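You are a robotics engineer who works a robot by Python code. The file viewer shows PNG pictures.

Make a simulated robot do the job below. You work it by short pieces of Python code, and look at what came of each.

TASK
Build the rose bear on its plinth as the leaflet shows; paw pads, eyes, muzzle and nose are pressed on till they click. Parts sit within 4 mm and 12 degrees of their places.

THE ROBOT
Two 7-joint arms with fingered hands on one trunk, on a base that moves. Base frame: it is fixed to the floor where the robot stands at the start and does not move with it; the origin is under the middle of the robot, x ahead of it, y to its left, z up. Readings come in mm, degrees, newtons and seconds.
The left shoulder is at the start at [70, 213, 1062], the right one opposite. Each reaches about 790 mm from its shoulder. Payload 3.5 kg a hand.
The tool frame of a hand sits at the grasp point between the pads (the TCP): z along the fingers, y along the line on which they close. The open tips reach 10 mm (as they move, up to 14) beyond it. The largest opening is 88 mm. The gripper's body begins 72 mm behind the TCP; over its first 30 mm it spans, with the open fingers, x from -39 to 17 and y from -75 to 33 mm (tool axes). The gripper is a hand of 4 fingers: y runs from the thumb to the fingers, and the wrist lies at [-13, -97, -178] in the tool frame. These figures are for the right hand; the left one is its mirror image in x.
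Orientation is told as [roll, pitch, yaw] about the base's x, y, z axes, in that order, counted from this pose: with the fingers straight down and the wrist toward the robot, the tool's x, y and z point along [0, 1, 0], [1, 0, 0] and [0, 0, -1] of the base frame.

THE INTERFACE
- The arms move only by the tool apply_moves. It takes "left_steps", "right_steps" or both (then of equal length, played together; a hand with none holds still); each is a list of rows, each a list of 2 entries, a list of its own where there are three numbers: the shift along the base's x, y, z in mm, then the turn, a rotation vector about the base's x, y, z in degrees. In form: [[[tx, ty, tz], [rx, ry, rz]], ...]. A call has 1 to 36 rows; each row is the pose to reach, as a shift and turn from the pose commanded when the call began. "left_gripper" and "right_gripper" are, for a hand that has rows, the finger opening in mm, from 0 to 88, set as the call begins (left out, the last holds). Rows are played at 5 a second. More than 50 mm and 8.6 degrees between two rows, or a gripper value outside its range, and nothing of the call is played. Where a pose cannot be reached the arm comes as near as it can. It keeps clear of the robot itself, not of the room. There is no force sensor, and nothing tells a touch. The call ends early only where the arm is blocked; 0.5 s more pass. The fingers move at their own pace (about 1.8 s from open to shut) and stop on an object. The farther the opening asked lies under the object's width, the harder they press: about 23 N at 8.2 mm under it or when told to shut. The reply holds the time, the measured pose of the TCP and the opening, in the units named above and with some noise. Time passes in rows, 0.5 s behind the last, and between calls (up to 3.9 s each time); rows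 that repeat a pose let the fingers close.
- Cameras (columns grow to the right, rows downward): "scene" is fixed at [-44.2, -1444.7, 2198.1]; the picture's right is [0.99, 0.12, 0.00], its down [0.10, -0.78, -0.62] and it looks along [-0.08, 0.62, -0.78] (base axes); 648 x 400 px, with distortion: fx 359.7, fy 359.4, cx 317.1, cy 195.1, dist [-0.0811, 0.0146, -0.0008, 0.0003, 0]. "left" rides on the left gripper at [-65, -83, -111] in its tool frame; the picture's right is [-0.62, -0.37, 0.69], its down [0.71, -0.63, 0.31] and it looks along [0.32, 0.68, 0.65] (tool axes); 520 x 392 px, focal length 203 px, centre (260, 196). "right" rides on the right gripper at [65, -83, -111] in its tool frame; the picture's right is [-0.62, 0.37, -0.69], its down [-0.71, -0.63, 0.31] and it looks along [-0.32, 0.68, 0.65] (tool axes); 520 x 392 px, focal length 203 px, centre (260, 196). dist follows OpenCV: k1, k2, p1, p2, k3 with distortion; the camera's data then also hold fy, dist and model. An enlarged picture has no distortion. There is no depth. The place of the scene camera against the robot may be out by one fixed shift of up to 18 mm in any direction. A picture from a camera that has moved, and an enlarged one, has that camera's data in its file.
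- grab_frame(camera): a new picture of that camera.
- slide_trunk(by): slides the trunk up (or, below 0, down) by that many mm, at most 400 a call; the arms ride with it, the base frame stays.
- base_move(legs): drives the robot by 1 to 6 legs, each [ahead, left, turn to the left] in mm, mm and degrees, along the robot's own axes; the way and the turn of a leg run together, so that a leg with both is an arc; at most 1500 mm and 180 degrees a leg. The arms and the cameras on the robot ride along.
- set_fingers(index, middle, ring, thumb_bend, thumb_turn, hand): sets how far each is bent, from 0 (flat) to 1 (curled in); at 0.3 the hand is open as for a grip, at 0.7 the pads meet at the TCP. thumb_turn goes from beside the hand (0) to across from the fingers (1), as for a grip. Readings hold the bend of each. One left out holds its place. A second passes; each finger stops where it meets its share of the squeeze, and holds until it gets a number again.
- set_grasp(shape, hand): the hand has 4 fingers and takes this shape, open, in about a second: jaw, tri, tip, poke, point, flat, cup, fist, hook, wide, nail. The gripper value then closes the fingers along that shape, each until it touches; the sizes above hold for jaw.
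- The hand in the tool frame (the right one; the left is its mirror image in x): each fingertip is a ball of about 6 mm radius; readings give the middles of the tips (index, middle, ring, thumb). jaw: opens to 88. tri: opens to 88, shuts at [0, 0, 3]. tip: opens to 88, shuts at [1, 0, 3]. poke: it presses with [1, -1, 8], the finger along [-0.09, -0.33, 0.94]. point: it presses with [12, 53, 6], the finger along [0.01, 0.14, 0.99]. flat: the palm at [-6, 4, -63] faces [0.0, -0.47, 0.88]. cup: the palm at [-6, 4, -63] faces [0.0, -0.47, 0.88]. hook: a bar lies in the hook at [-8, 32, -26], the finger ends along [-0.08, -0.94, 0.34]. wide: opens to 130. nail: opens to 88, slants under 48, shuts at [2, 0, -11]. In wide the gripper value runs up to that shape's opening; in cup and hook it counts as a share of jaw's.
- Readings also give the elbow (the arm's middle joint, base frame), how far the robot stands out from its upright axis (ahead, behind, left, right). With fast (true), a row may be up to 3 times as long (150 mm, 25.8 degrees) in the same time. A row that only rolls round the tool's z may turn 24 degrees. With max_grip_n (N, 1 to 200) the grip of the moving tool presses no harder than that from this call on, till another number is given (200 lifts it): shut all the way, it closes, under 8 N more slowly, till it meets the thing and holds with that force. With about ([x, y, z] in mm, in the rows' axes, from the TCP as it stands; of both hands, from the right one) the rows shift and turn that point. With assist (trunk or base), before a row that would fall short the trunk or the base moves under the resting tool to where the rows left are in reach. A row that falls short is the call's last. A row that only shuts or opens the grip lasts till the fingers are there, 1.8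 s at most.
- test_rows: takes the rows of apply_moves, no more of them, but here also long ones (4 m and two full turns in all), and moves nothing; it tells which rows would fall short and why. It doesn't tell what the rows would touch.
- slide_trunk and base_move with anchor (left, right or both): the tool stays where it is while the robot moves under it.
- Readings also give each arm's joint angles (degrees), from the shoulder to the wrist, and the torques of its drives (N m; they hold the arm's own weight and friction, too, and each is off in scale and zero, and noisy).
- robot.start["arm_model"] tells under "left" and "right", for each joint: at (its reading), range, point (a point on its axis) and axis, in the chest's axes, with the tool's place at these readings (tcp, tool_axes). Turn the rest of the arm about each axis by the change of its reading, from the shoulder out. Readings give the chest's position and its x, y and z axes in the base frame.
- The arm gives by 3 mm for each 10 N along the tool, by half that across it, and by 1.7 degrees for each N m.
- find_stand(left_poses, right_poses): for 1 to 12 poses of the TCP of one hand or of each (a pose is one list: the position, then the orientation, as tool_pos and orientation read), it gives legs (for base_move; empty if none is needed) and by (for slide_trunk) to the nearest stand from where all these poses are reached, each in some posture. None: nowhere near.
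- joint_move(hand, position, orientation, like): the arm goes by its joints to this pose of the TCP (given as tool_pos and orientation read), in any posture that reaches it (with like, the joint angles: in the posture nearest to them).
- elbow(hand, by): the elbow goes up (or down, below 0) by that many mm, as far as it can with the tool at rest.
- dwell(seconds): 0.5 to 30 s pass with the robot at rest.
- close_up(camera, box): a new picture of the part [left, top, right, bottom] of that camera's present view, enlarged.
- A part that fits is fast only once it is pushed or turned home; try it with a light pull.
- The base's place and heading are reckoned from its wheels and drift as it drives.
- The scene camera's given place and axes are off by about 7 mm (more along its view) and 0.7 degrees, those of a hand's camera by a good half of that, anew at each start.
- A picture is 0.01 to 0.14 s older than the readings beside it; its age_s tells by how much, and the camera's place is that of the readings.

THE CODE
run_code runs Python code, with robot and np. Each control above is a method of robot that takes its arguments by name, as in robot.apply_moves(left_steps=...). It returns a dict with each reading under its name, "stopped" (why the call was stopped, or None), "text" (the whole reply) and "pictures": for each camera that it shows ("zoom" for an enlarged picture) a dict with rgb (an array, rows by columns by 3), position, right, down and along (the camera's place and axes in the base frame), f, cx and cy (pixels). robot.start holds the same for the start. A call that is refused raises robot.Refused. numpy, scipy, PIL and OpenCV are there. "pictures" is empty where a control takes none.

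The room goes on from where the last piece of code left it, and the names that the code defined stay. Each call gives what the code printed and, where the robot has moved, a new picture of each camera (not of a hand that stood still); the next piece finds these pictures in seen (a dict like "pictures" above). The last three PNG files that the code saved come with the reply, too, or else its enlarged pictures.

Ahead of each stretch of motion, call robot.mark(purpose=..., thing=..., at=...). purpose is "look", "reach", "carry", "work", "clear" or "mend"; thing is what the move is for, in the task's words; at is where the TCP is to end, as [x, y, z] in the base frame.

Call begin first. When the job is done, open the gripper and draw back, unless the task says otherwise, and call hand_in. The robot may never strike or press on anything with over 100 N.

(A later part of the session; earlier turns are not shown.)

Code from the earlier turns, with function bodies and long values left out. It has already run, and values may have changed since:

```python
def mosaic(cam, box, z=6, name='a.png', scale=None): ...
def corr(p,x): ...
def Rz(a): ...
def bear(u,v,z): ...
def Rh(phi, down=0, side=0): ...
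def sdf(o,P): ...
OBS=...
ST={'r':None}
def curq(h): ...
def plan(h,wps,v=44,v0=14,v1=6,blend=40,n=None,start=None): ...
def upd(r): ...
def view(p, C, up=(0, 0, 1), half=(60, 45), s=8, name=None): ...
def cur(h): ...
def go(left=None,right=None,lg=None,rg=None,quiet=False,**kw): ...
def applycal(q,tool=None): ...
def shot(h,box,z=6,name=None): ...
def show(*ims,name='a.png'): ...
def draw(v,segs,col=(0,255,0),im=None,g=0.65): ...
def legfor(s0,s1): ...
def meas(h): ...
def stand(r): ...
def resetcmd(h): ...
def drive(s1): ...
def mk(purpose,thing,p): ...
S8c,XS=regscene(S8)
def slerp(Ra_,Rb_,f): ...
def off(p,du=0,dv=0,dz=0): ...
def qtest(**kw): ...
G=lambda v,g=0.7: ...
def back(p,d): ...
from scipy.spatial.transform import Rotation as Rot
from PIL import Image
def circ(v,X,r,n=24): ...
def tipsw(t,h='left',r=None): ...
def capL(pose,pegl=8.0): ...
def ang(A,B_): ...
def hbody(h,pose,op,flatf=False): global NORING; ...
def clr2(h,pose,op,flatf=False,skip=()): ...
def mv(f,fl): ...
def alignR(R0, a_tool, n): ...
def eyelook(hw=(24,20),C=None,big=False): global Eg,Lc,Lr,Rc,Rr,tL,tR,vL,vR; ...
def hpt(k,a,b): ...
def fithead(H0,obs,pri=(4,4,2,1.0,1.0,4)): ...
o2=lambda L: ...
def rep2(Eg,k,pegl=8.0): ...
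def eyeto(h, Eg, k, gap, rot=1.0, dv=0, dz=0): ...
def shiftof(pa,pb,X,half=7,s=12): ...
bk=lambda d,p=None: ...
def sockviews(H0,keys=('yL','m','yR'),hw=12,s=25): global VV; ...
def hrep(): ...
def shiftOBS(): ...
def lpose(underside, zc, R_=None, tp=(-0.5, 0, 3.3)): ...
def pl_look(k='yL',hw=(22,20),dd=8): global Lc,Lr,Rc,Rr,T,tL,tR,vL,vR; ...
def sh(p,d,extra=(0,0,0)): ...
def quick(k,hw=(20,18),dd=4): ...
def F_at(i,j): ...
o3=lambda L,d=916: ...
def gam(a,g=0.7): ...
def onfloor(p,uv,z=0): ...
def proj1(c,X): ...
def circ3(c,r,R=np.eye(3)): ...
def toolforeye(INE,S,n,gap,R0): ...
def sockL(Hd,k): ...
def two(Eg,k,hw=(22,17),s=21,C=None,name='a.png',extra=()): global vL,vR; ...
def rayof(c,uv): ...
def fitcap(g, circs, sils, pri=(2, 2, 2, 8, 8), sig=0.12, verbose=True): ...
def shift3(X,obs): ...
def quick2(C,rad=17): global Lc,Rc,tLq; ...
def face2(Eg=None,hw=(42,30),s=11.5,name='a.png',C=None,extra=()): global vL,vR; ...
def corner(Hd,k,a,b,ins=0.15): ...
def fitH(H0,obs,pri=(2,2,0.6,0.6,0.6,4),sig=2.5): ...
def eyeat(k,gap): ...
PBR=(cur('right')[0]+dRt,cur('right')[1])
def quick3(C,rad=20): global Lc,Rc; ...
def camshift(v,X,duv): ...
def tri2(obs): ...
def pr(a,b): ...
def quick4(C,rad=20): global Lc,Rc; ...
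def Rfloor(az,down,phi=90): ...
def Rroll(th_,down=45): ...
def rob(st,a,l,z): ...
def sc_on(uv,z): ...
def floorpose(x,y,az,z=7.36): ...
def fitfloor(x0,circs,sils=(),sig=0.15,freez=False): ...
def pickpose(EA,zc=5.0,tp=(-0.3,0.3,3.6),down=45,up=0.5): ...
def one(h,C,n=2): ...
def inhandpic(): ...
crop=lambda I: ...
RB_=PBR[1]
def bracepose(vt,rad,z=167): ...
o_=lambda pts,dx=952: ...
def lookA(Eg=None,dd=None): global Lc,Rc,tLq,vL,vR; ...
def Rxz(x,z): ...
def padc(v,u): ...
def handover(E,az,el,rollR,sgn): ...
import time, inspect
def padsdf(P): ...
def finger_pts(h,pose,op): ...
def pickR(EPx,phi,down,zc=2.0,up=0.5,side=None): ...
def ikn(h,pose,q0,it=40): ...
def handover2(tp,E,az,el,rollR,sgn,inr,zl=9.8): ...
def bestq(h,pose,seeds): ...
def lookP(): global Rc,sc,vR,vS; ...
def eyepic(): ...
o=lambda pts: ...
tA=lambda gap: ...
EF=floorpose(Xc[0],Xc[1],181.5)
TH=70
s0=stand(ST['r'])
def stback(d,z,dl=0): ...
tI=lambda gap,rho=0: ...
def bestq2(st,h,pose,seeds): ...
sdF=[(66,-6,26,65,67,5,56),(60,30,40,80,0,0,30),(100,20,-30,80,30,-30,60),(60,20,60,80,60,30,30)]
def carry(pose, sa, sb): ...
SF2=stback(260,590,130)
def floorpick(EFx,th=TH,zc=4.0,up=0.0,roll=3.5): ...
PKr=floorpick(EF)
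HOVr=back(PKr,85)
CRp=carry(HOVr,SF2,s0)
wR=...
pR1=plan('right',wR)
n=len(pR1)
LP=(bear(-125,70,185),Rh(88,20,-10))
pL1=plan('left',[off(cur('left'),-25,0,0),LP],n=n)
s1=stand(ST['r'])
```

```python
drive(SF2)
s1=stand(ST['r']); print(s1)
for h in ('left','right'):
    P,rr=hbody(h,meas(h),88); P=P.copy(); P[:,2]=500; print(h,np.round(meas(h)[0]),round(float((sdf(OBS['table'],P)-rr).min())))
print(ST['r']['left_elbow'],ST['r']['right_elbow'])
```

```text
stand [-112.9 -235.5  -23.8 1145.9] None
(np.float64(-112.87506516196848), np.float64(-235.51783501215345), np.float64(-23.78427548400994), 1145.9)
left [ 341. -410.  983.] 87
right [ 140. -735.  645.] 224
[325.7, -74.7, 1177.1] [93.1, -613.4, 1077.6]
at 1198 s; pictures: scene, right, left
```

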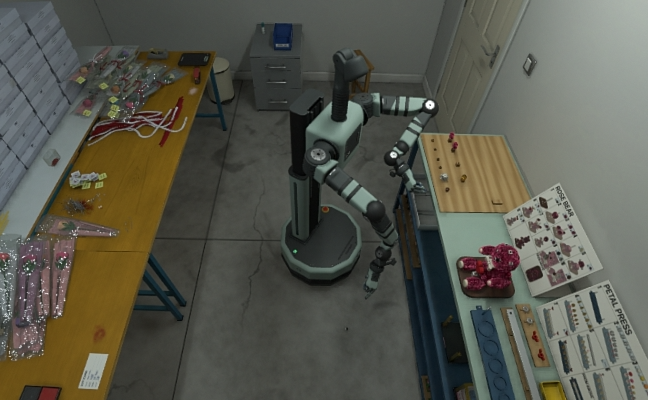

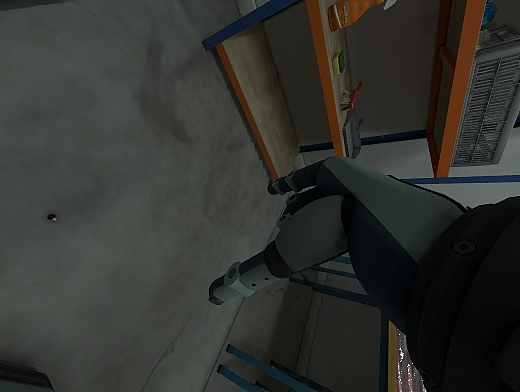

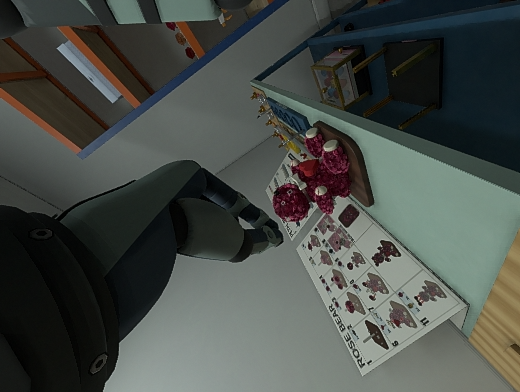

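```python
sc3=corr(mosaic('scene',[370,90,478,260],z=6,name=None),XS)
c_,hf,yw_=OBS['table'][1:]
ed=lambda s,z,o=0: np.array([c_[0],c_[1],0])+Rz(yw_)@np.array([-hf[0]-o,s,0])+[0,0,z]
seg=[(ed(100,z),ed(900,z)) for z in (780,600,400,0)]+[(ed(s,780),ed(s,0)) for s in (300,580,880)]
show(gam(sc3['rgb']),draw(sc3,seg))
Lw=shot('left',[300,0,520,260],z=2); print(Lw['rgb'].shape); show(draw(Lw,[(ed(-500,z),ed(150,z)) for z in (780,600,400)]),name='b.png')
```

```text
(520, 520, 3)
at 1198 s; pictures: a.png, b.png
```

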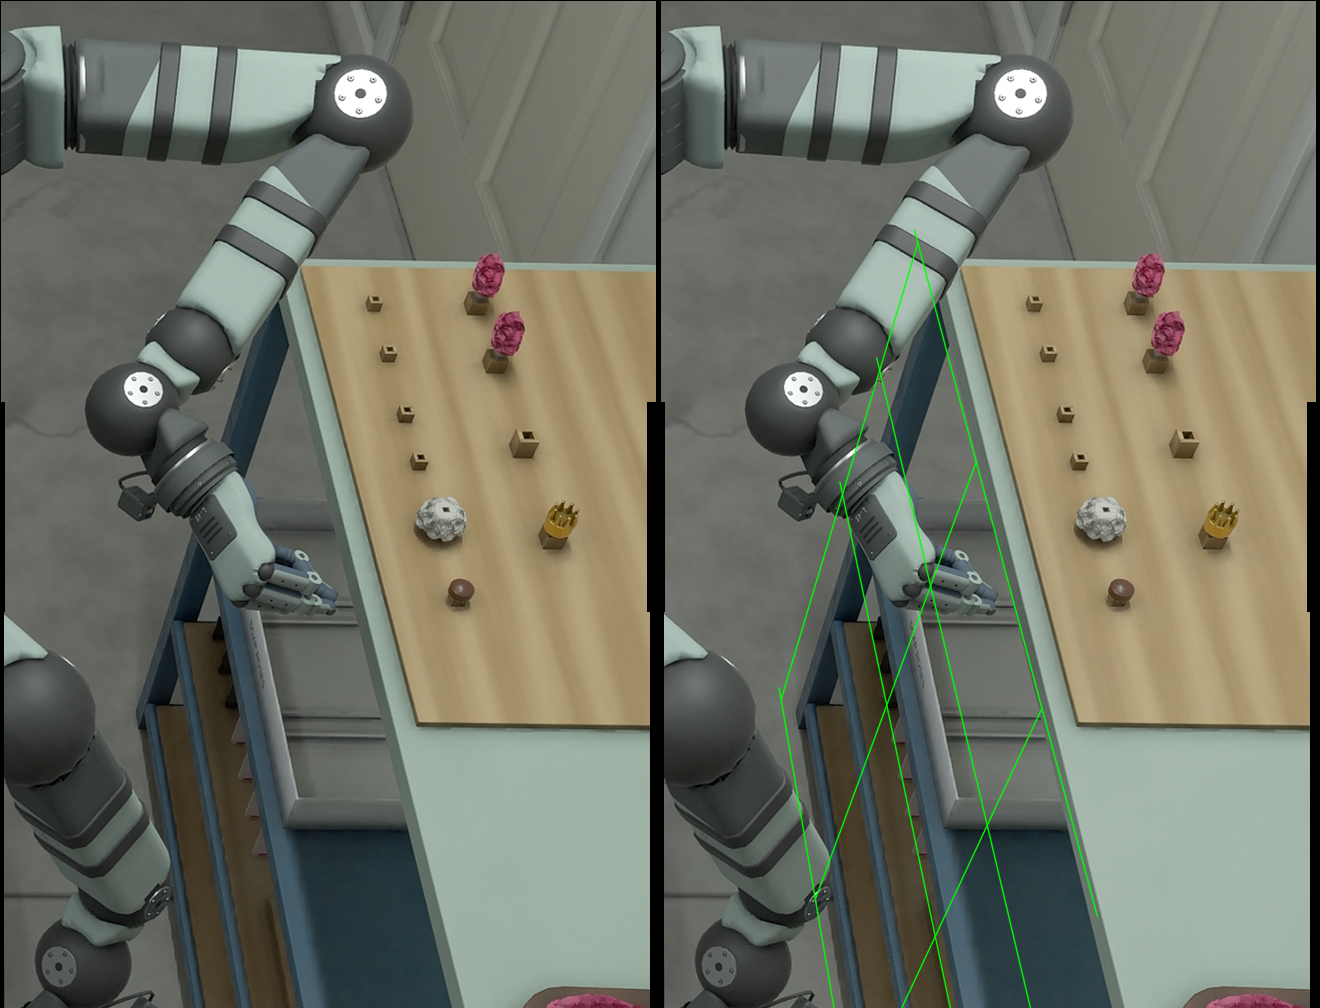

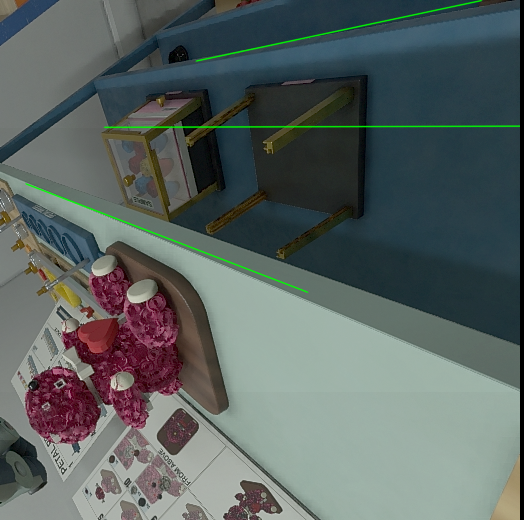

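```python
r=upd(robot.slide_trunk(by=-400)); print(r['stopped'],r['left_elbow'],r['right_tool_pos'])
if r['stopped'] is None:
    r=upd(robot.slide_trunk(by=-160)); print(r['stopped'],r['left_elbow'],r['right_tool_pos'])
resetcmd('left'); resetcmd('right'); stF=stand(ST['r']); print(stF,cur('right')[0])
Rc=one('right',EF[0]); vR=view(Rc,EF[0],half=(36,28),s=13)
sc=corr(mosaic('scene',[295,290,403,356],z=6,name=None),XS); vS=view(sc,EF[0]+[10,0,20],up=(0,1,0),half=(78,60.7),s=6)
tips=tipsw(Rc['tool'],'right')
a=np.hstack([G(vR,0.5),G(vS)]); b=np.hstack([draw(vR,capL(EF),g=0.5),draw(vS,capL(EF)+circ(vS,tips[0],5.6)+circ(vS,tips[3],7.2))])
Image.fromarray(np.vstack([a,b])).save('a.png'); print(vR['rgb'].shape)
```

```text
None [328.4, -77.2, 773.6] [129.2, -733.7, 244.5]
None [328.0, -75.6, 614.6] [129.6, -732.6, 84.6]
(np.float64(-112.87648882173202), np.float64(-235.41784514670263), np.float64(-23.78427548400994), 586.3) [ 141.11 -735.95   85.77]
(728, 936, 3)
at 1206 s; pictures: scene, right, left, a.png
```

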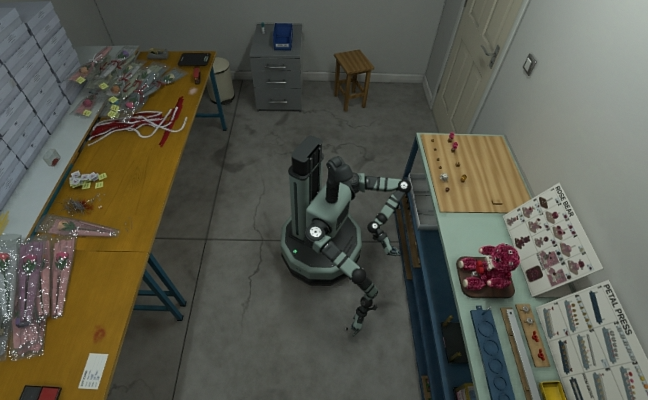

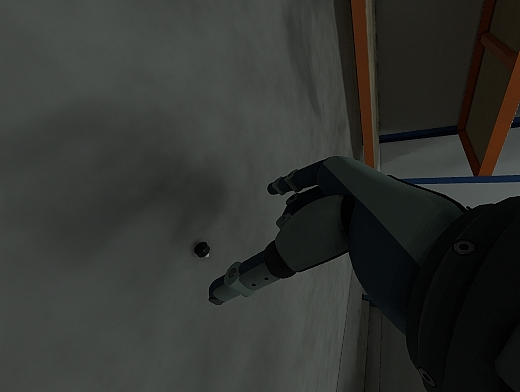

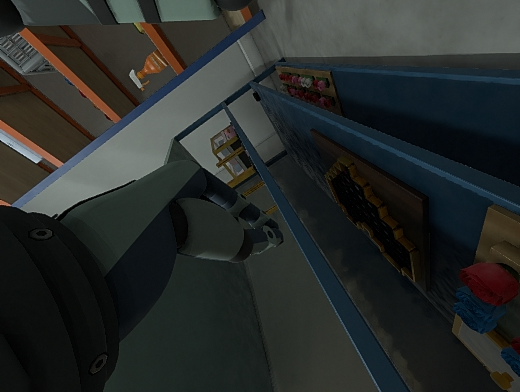

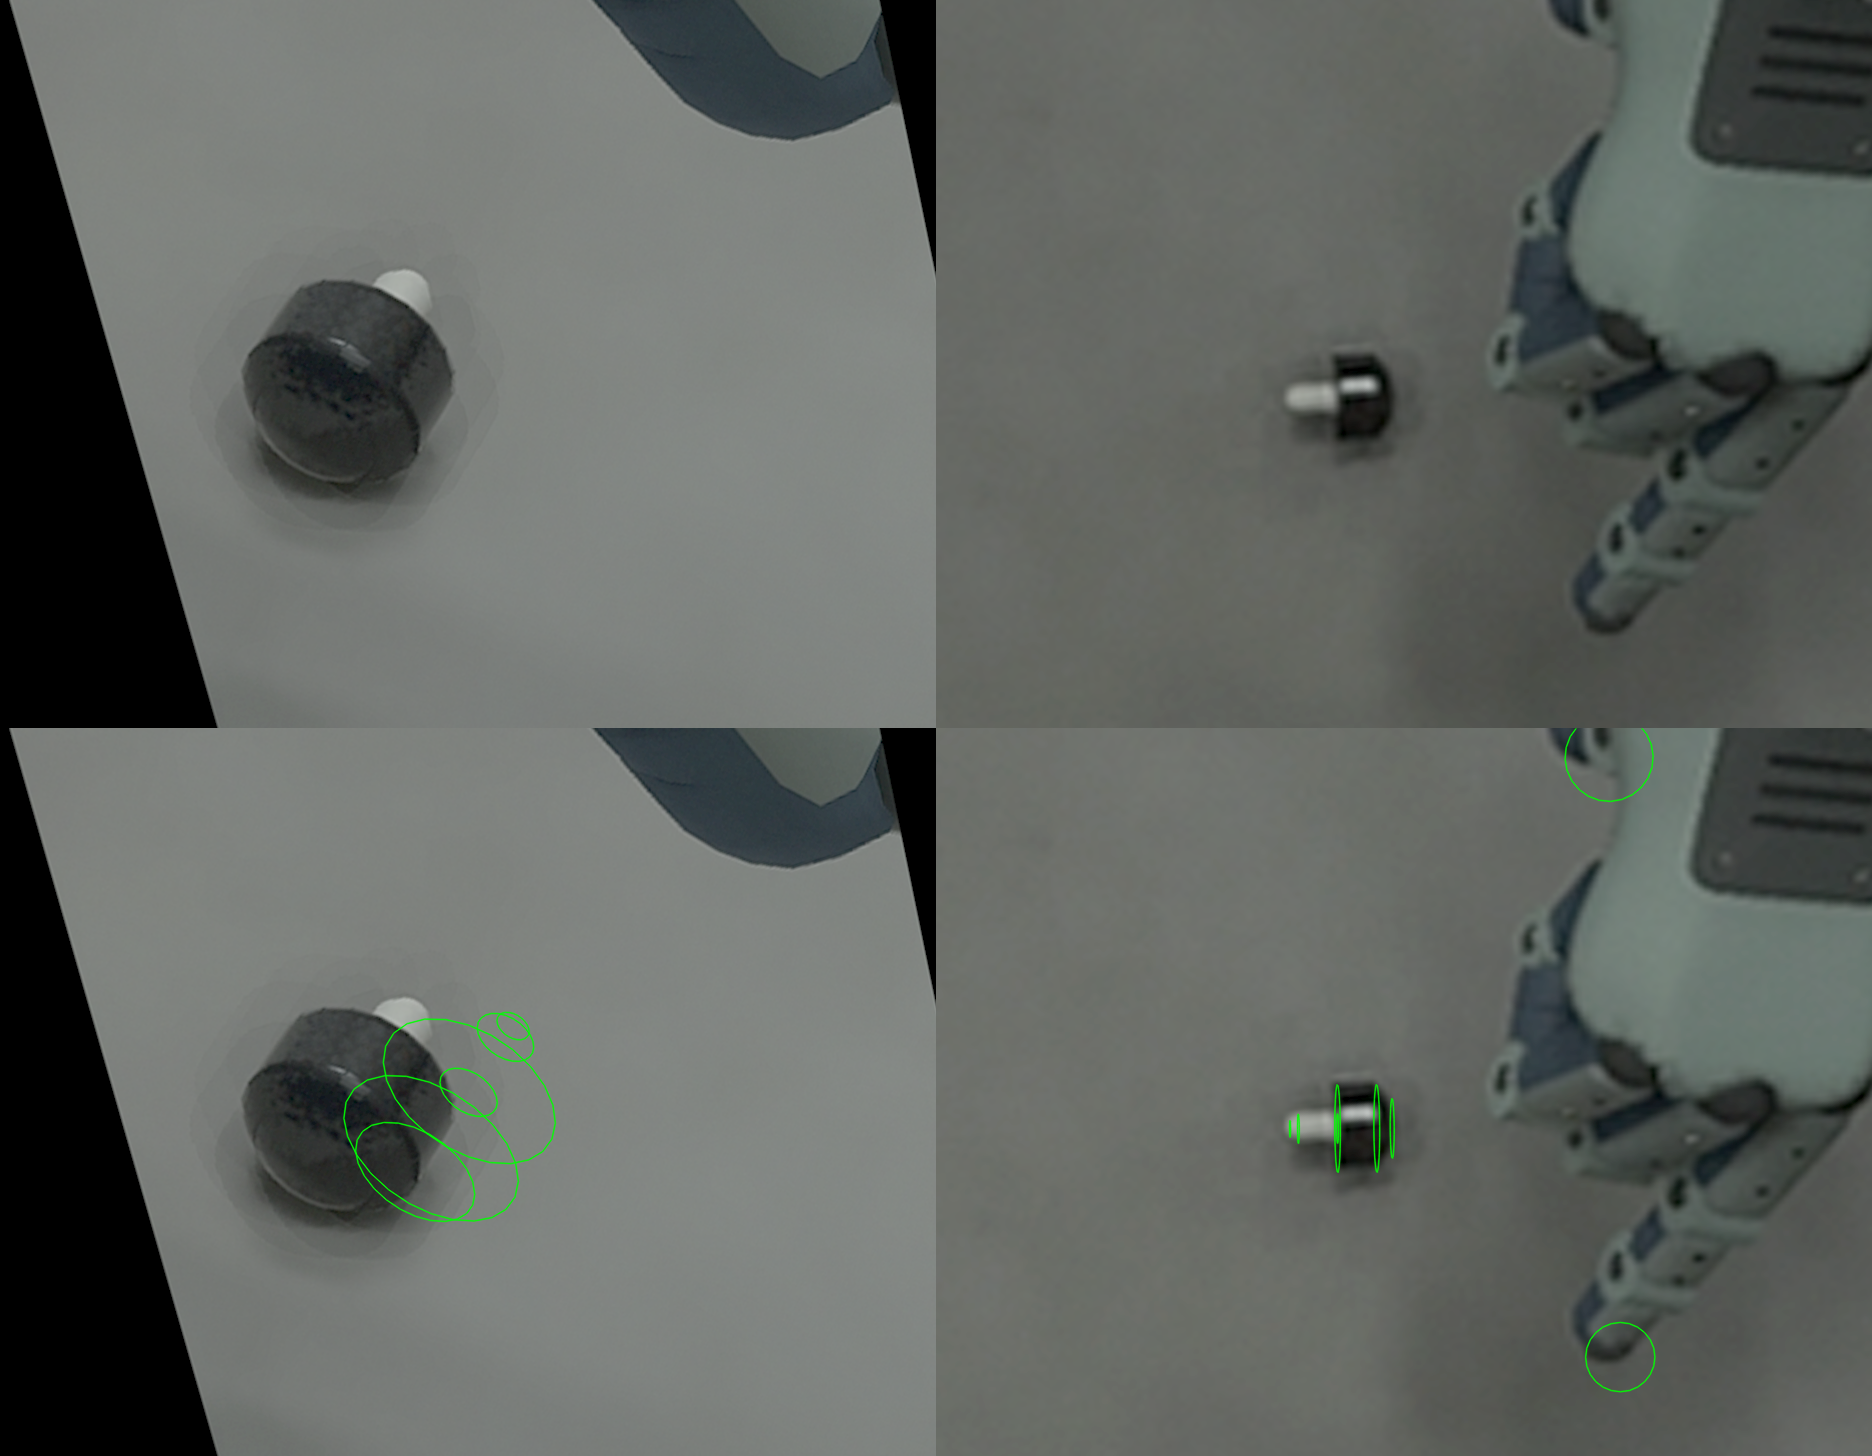

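```python
circs=[(vR,6.5,7.36,[(243,380),(250,350),(275,335),(310,333),(350,345),(390,375),(415,420),(417,450),(400,473)]),
       (vR,0.2,7.36,[(303,285),(325,280),(355,282),(400,298),(435,328),(453,375)]),
       (vR,-6.4,2.45,[(431,294),(380,280)]),(vR,-8,1.4,[(405,270)])]
x0=onfloor(vR,(468-101,364-10),7.36)
xa=fitfloor((x0[0],x0[1],181.5),circs); xb=fitfloor((x0[0],x0[1],181.5),circs,freez=True)
EFr=floorpose(*xa[:3]); PKr=floorpick(EFr); H2=back(PKr,17)
mk('mend','eye (fallen on the floor)',PKr[0])
r=go(right=plan('right',[H2],n=9),rg=22,max_grip_n=15)
def lookF():
    global Rc,vR,sc,vS
    Rc=one('right',EFr[0]+[5,0,5]); vR=view(Rc,EFr[0]+[5,0,5],half=(28,22),s=16.5)
    sc=corr(mosaic('scene',[295,290,403,356],z=6,name=None),XS); vS=view(sc,EF[0]+[5,0,10],up=(0,1,0),half=(56,44),s=8.25)
    tips=tipsw(Rc['tool'],'right'); Es=(EFr[0],EFr[1])
    a=np.hstack([G(vR,0.5),G(vS)]); b=np.hstack([draw(vR,capL(EFr)+circ(vR,tips[0],5.6)+circ(vR,tips[3],7.2),g=0.5),draw(vS,capL(EFr)+circ(vS,tips[0],5.6)+circ(vS,tips[3],7.2))])
    Image.fromarray(np.vstack([a,b])).save('a.png'); print(vR['rgb'].shape,ST['r']['right_fingertips'],np.round(Rc['tool'][0]-cur('right')[0],2))
lookF()
```

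```text
[ 101.92 -729.66  182.45    7.36] [1.8 0.9 0.3 0.2 1.1 0.8 0.8 0.1 1.3 0.  0.9 0.7 0.9 1.2 0.8 0.2 0.3 0.  0. ]
[ 103.11 -728.98  182.4     8.75] [1.1 0.5 0.4 0.4 1.3 1.1 0.7 0.4 0.6 0.3 1.  0.8 0.9 1.2 1.  0.  0.3 0.1 0.5]
t 1208.4 right [ 111.17 -728.88   26.2 ] [-20.0, 3.5, -88.3] err [-1.67  1.17 -0.08] [0.   0.   0.07] open 20.5 q [72, 10, 19, 62, 51, 4, 37] chest 586.2
(726, 924, 3) [[1.0, 17.4, 2.9], [-7.0, -2.5, -39.7], [-20.7, -5.8, -46.7], [-0.7, -16.8, 3.2]] [-0.52  0.96 -0.03]
at 1208 s; pictures: scene, right, a.png
```

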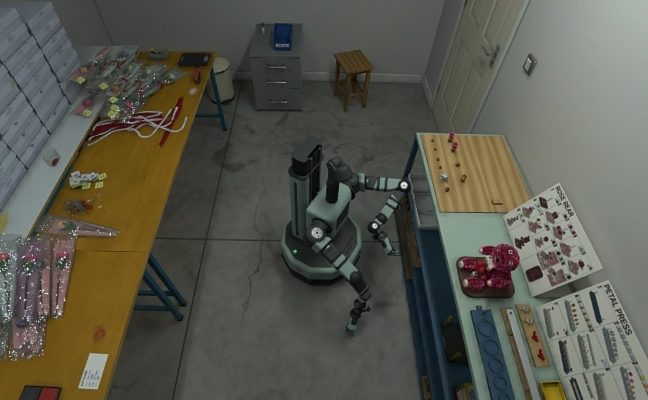

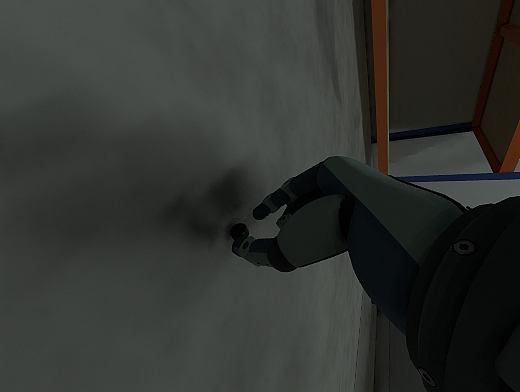

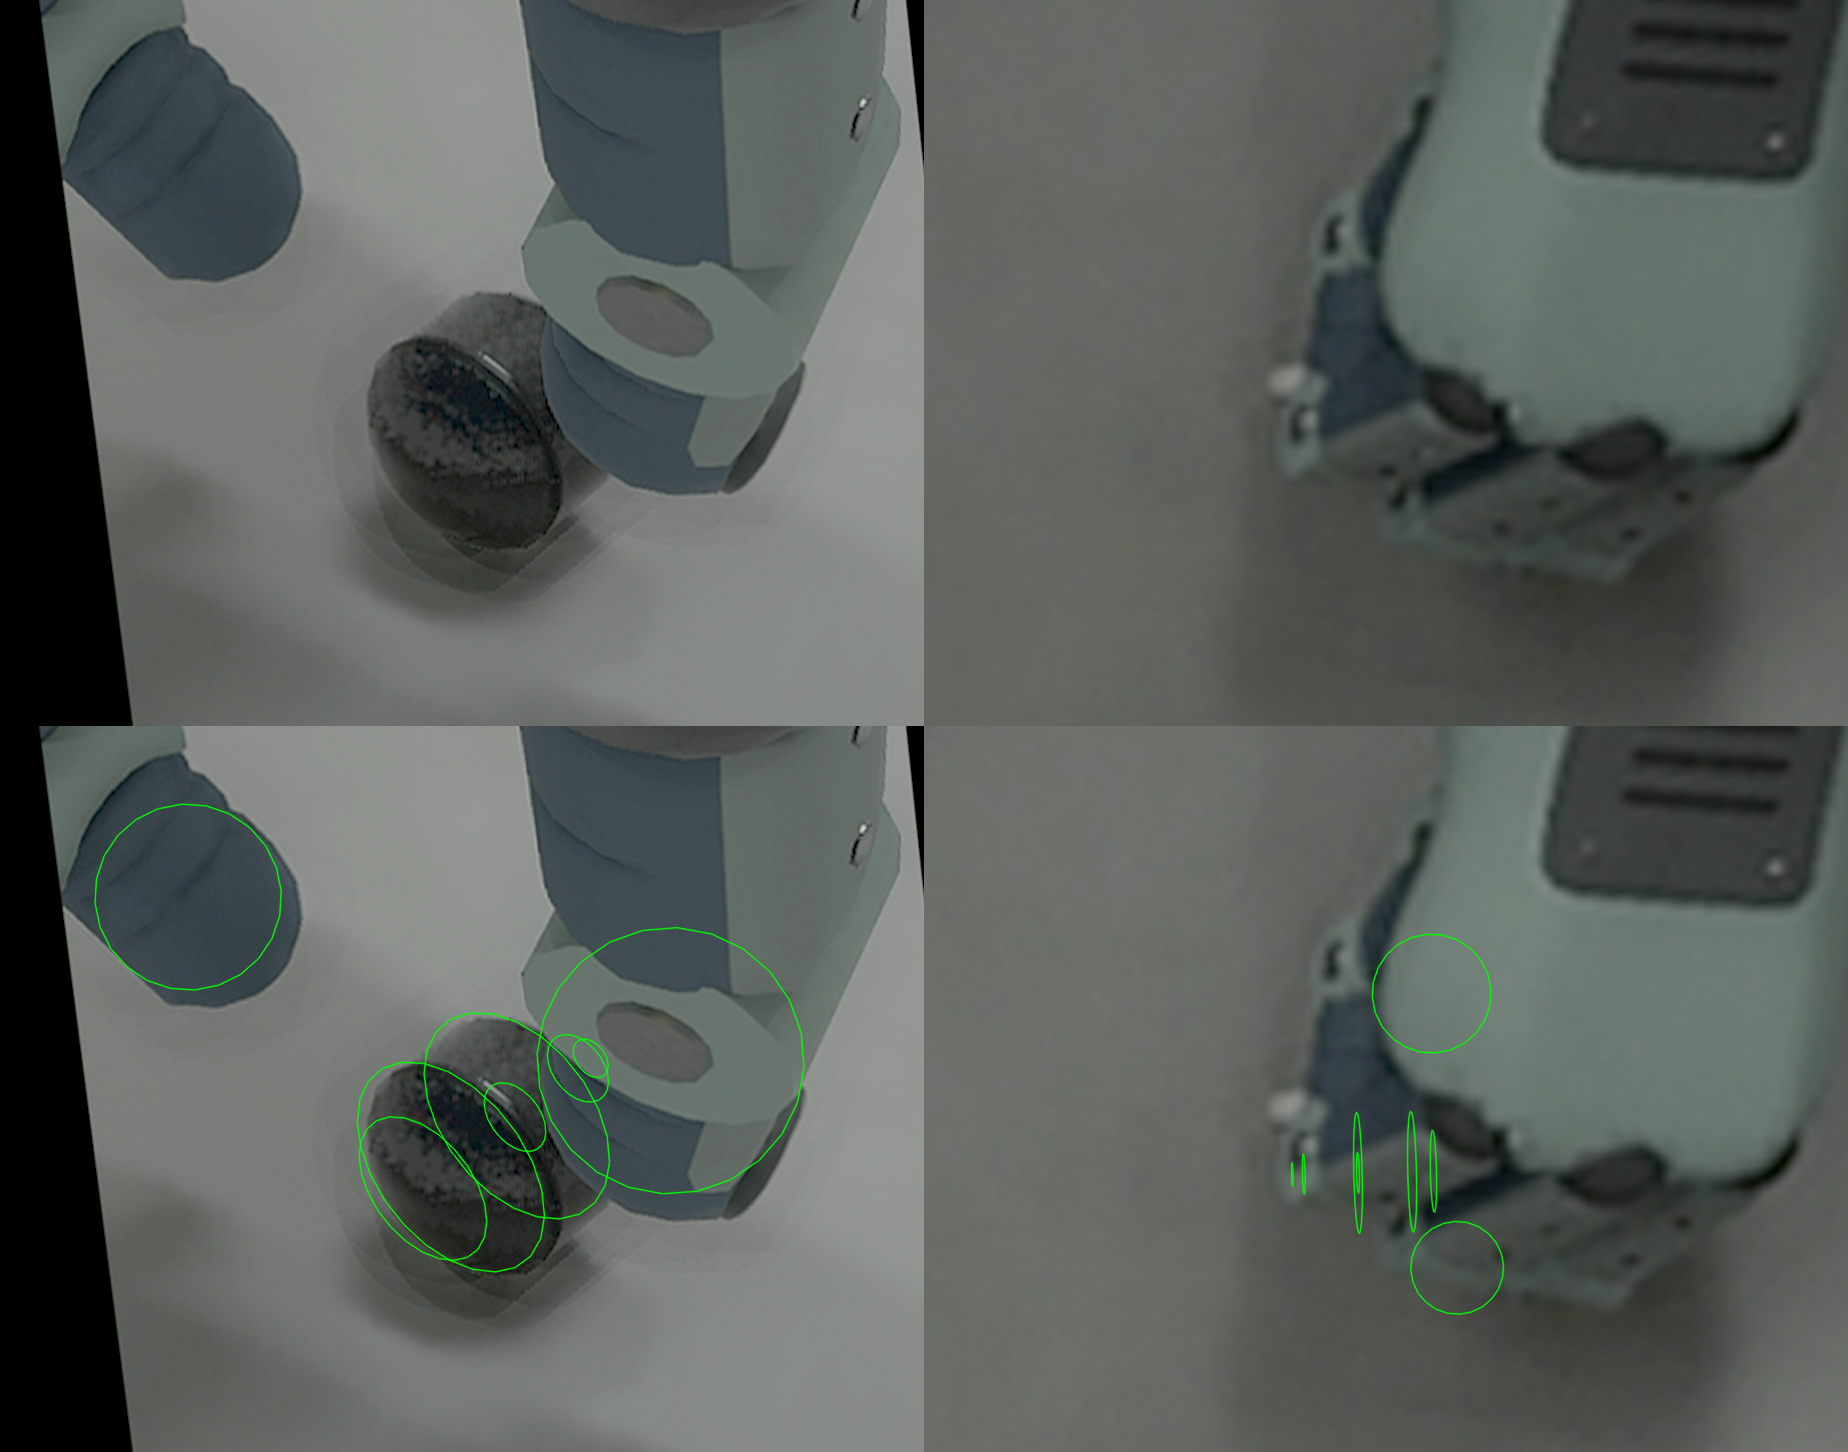

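```python
uv0=proj1(vR,EFr[0]); print(uv0)
for duv in ((12,3),(0,-17)):
    d=rayof(vR,uv0+duv)
    for z in (6.4,7.36,8.4,9.4):
        print(duv,z,np.round(vR['position']+d*(z-vR['position'][2])/d[2],2))
print(np.round(d,2), np.round([tipsw(Rc['tool'],'right')[i] for i in (0,3)],2))
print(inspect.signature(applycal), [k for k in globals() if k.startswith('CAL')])
```

```text
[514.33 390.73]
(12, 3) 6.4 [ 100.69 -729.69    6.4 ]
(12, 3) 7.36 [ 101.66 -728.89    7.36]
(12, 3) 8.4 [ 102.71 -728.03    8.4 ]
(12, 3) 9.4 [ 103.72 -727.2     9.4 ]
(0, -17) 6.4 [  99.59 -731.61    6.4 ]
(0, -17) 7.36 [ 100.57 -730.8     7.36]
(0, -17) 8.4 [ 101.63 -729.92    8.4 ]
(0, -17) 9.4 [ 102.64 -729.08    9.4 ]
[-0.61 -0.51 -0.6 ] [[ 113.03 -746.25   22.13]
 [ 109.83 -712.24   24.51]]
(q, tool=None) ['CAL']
at 1208 s; pictures: none, as the robot has not moved
```

```python
EFr=floorpose(101.9,-729.7,182.2,z=8.5); PKr=floorpick(EFr,zc=3.8,up=0.1)
tg=(PKr[0]-np.array([-0.5,0.8,0]),PKr[1])
r=go(right=plan('right',[tg],v=7,v0=5,v1=2))
lookF()
```

```text
t 1209.5 right [ 108.2  -730.72   11.8 ] [-19.9, 3.3, -88.3] err [ 0.93 -0.53  0.23] [-0.2  -0.11  0.31] open 21.5 q [69, 9, 19, 58, 50, 3, 36] chest 586.3
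(726, 924, 3) [[0.5, 16.2, 3.5], [-7.0, -2.5, -39.7], [-20.7, -5.8, -46.7], [-0.7, -16.8, 3.2]] [ 0.77 -0.05  0.51]
at 1210 s; pictures: scene, right, a.png
```

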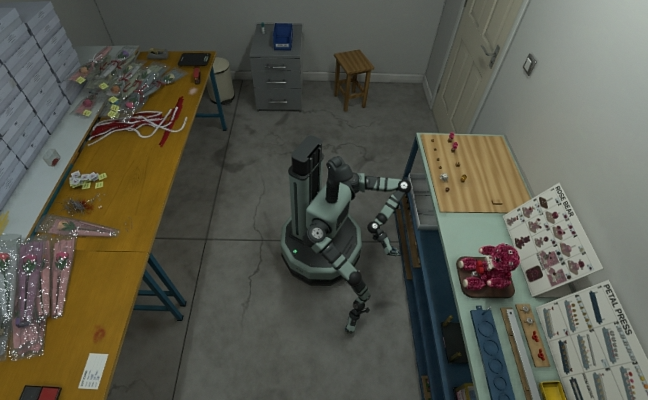

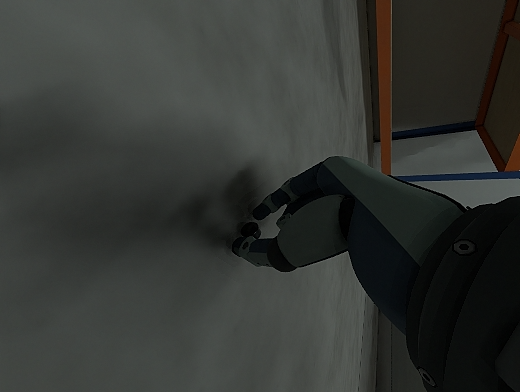

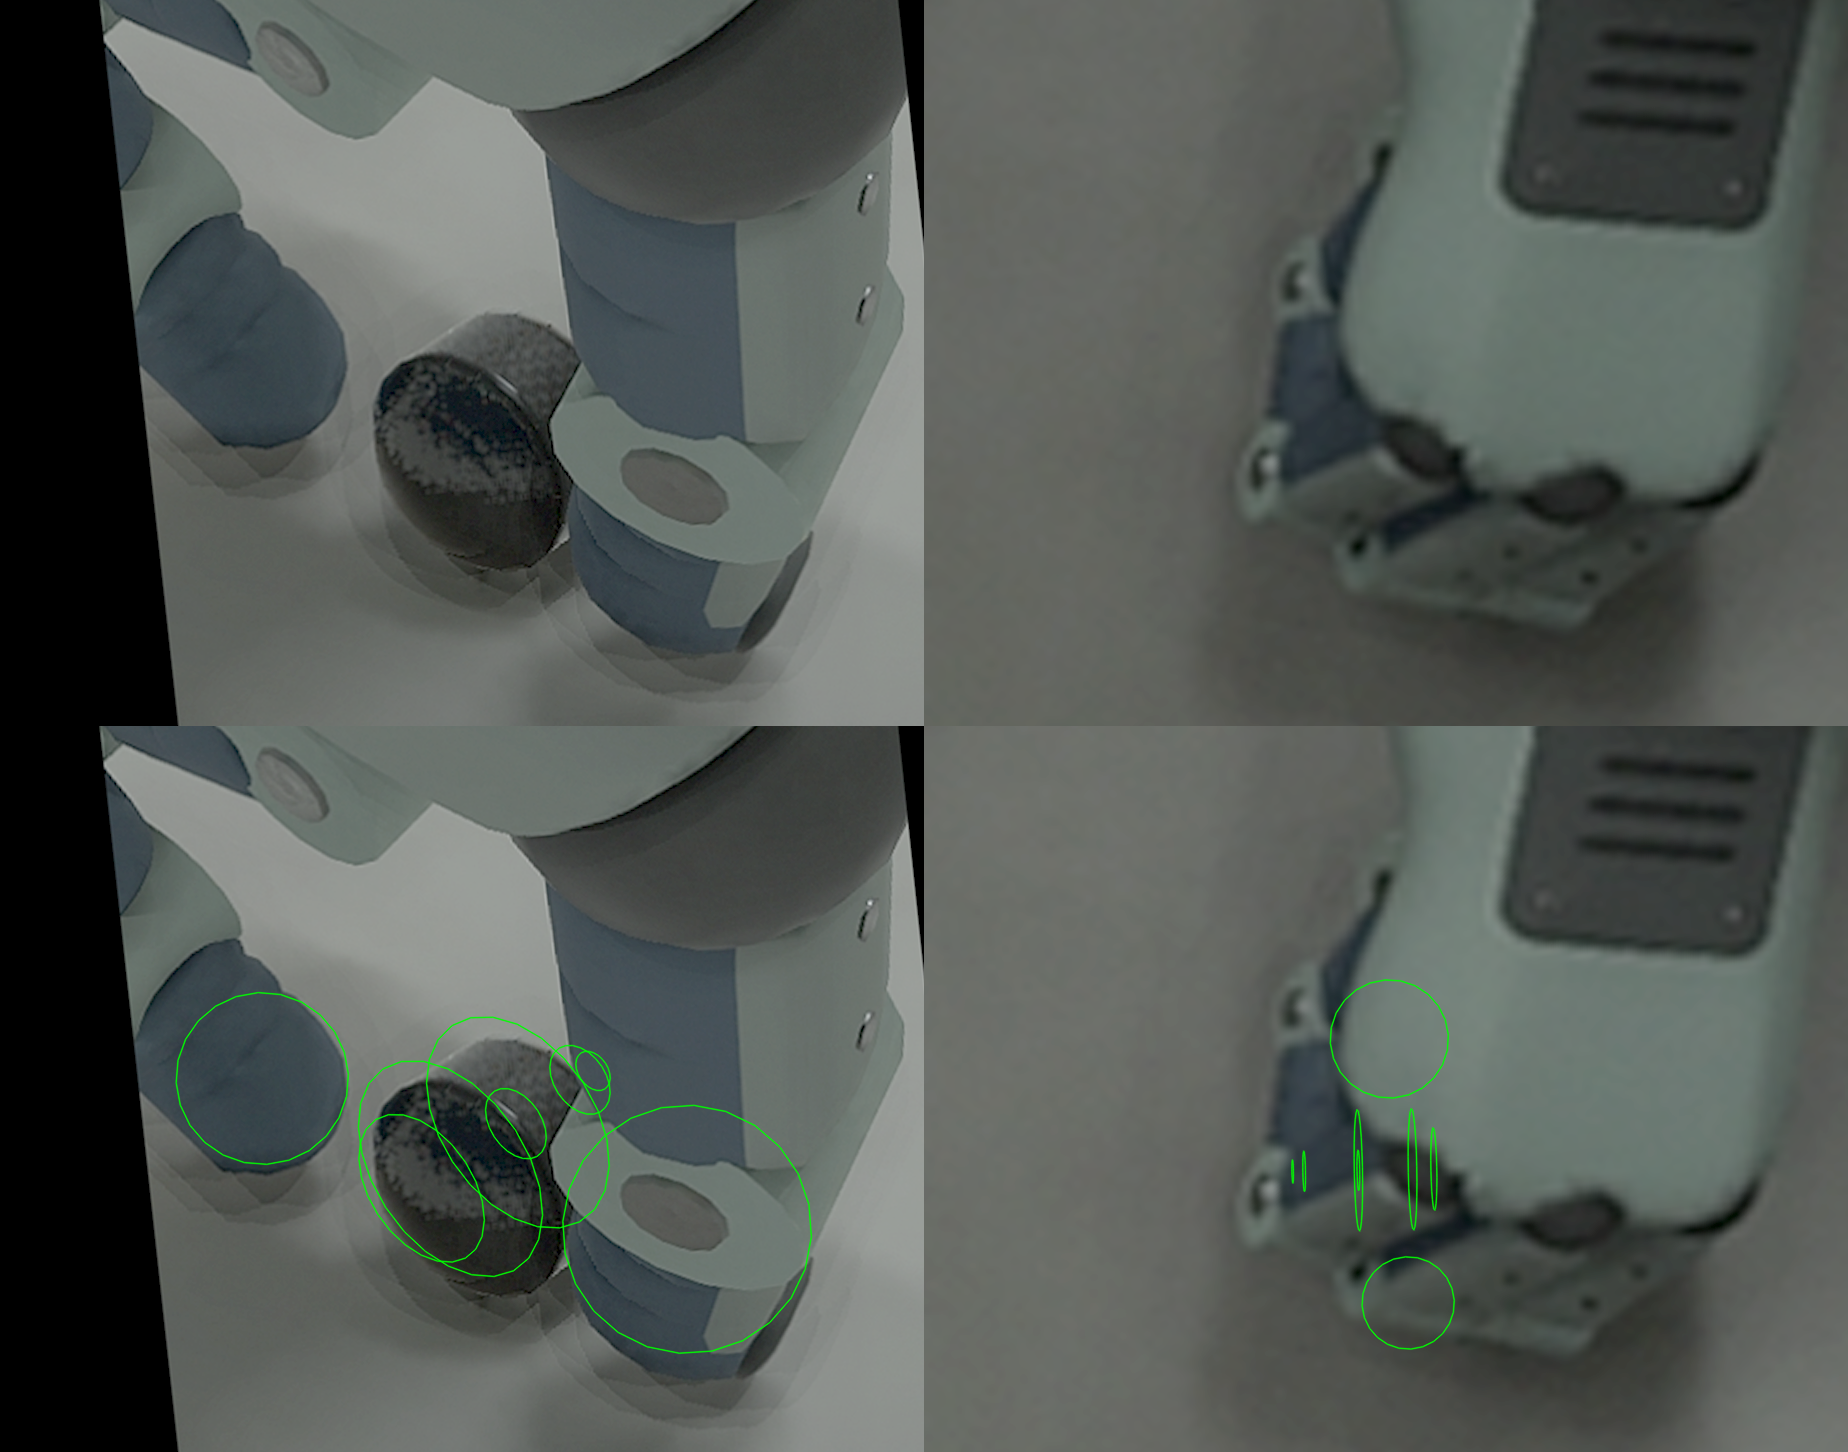

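```python
c=cur('right')
r=go(right=[(c[0]+np.array([-0.8,0.8,-0.6]),c[1])])
lookF()
```

```text
t 1210.0 right [ 109.08 -729.81   10.5 ] [-19.9, 3.2, -88.2] err [ 2.62 -0.41 -0.47] [-0.3  -0.11  0.41] open 21.6 q [69, 9, 19, 58, 50, 4, 36] chest 586.3
(726, 924, 3) [[-0.3, 17.1, 3.2], [-7.0, -2.5, -39.7], [-20.7, -5.8, -46.7], [-0.7, -16.8, 3.2]] [ 1.66 -0.33  0.69]
at 1210 s; pictures: scene, a.png
```

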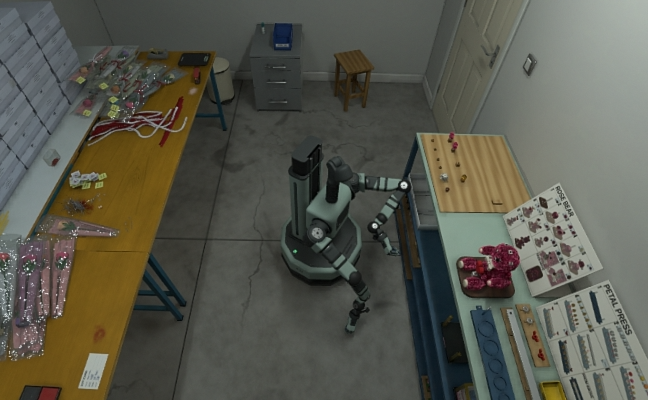

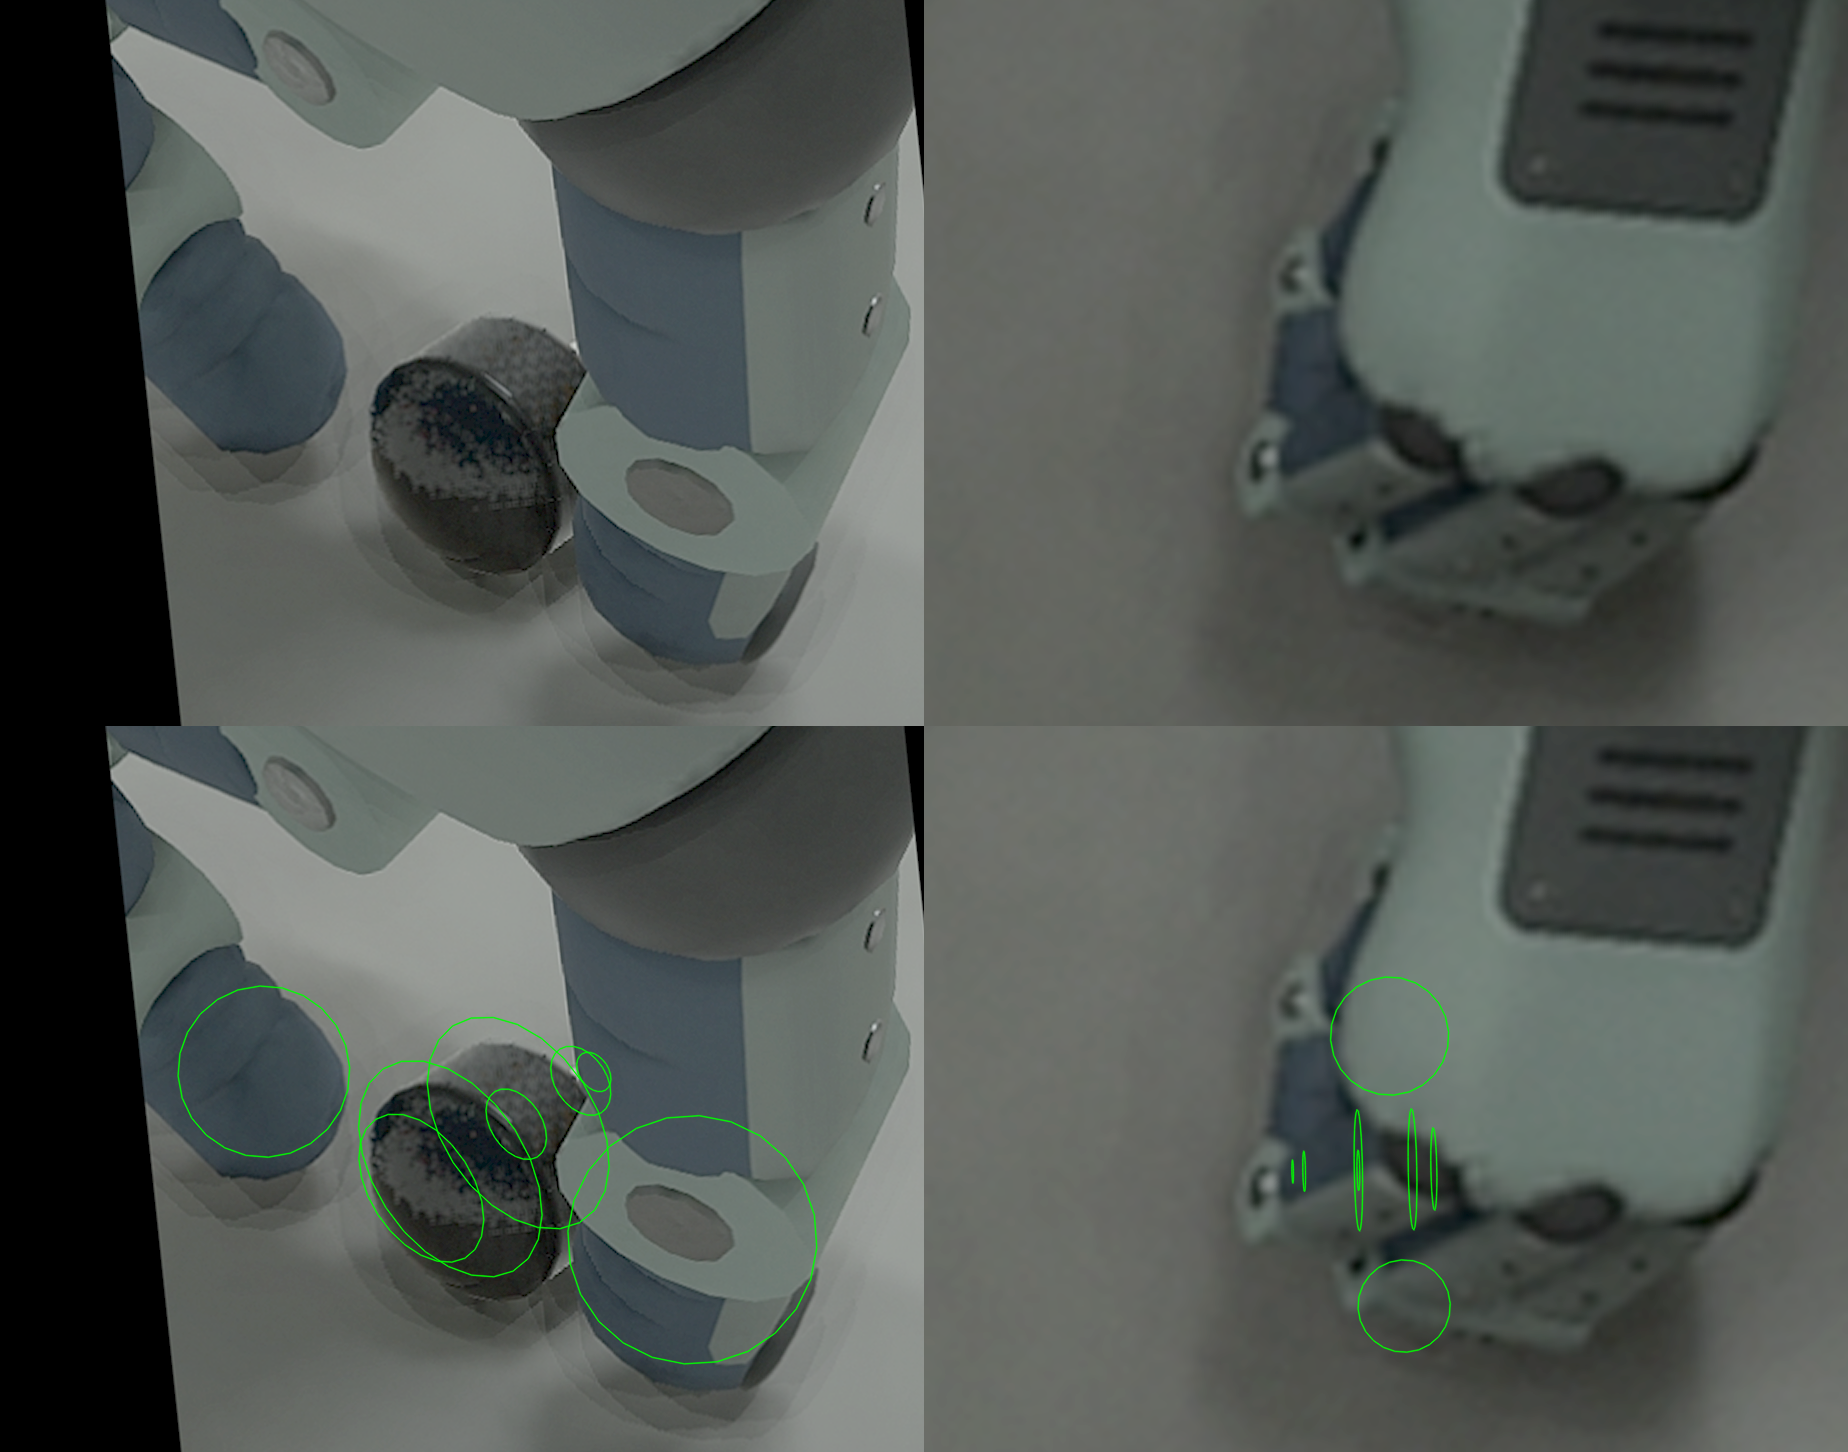

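```python
r=go(right=[cur('right')],rg=0,max_grip_n=4)
lookF()
```

```text
t 1211.3 right [ 108.29 -730.32   11.3 ] [-19.9, 3.1, -88.4] err [ 1.82 -0.93  0.33] [-0.4  -0.12  0.21] open 8.9 q [69, 9, 19, 58, 50, 4, 36] chest 586.2
(726, 924, 3) [[-0.2, 13.0, 3.8], [-6.3, -3.0, -42.2], [-20.9, -5.4, -49.3], [0.6, -9.8, 3.7]] [ 1.58 -0.36  1.51]
at 1211 s; pictures: scene, right, a.png
```

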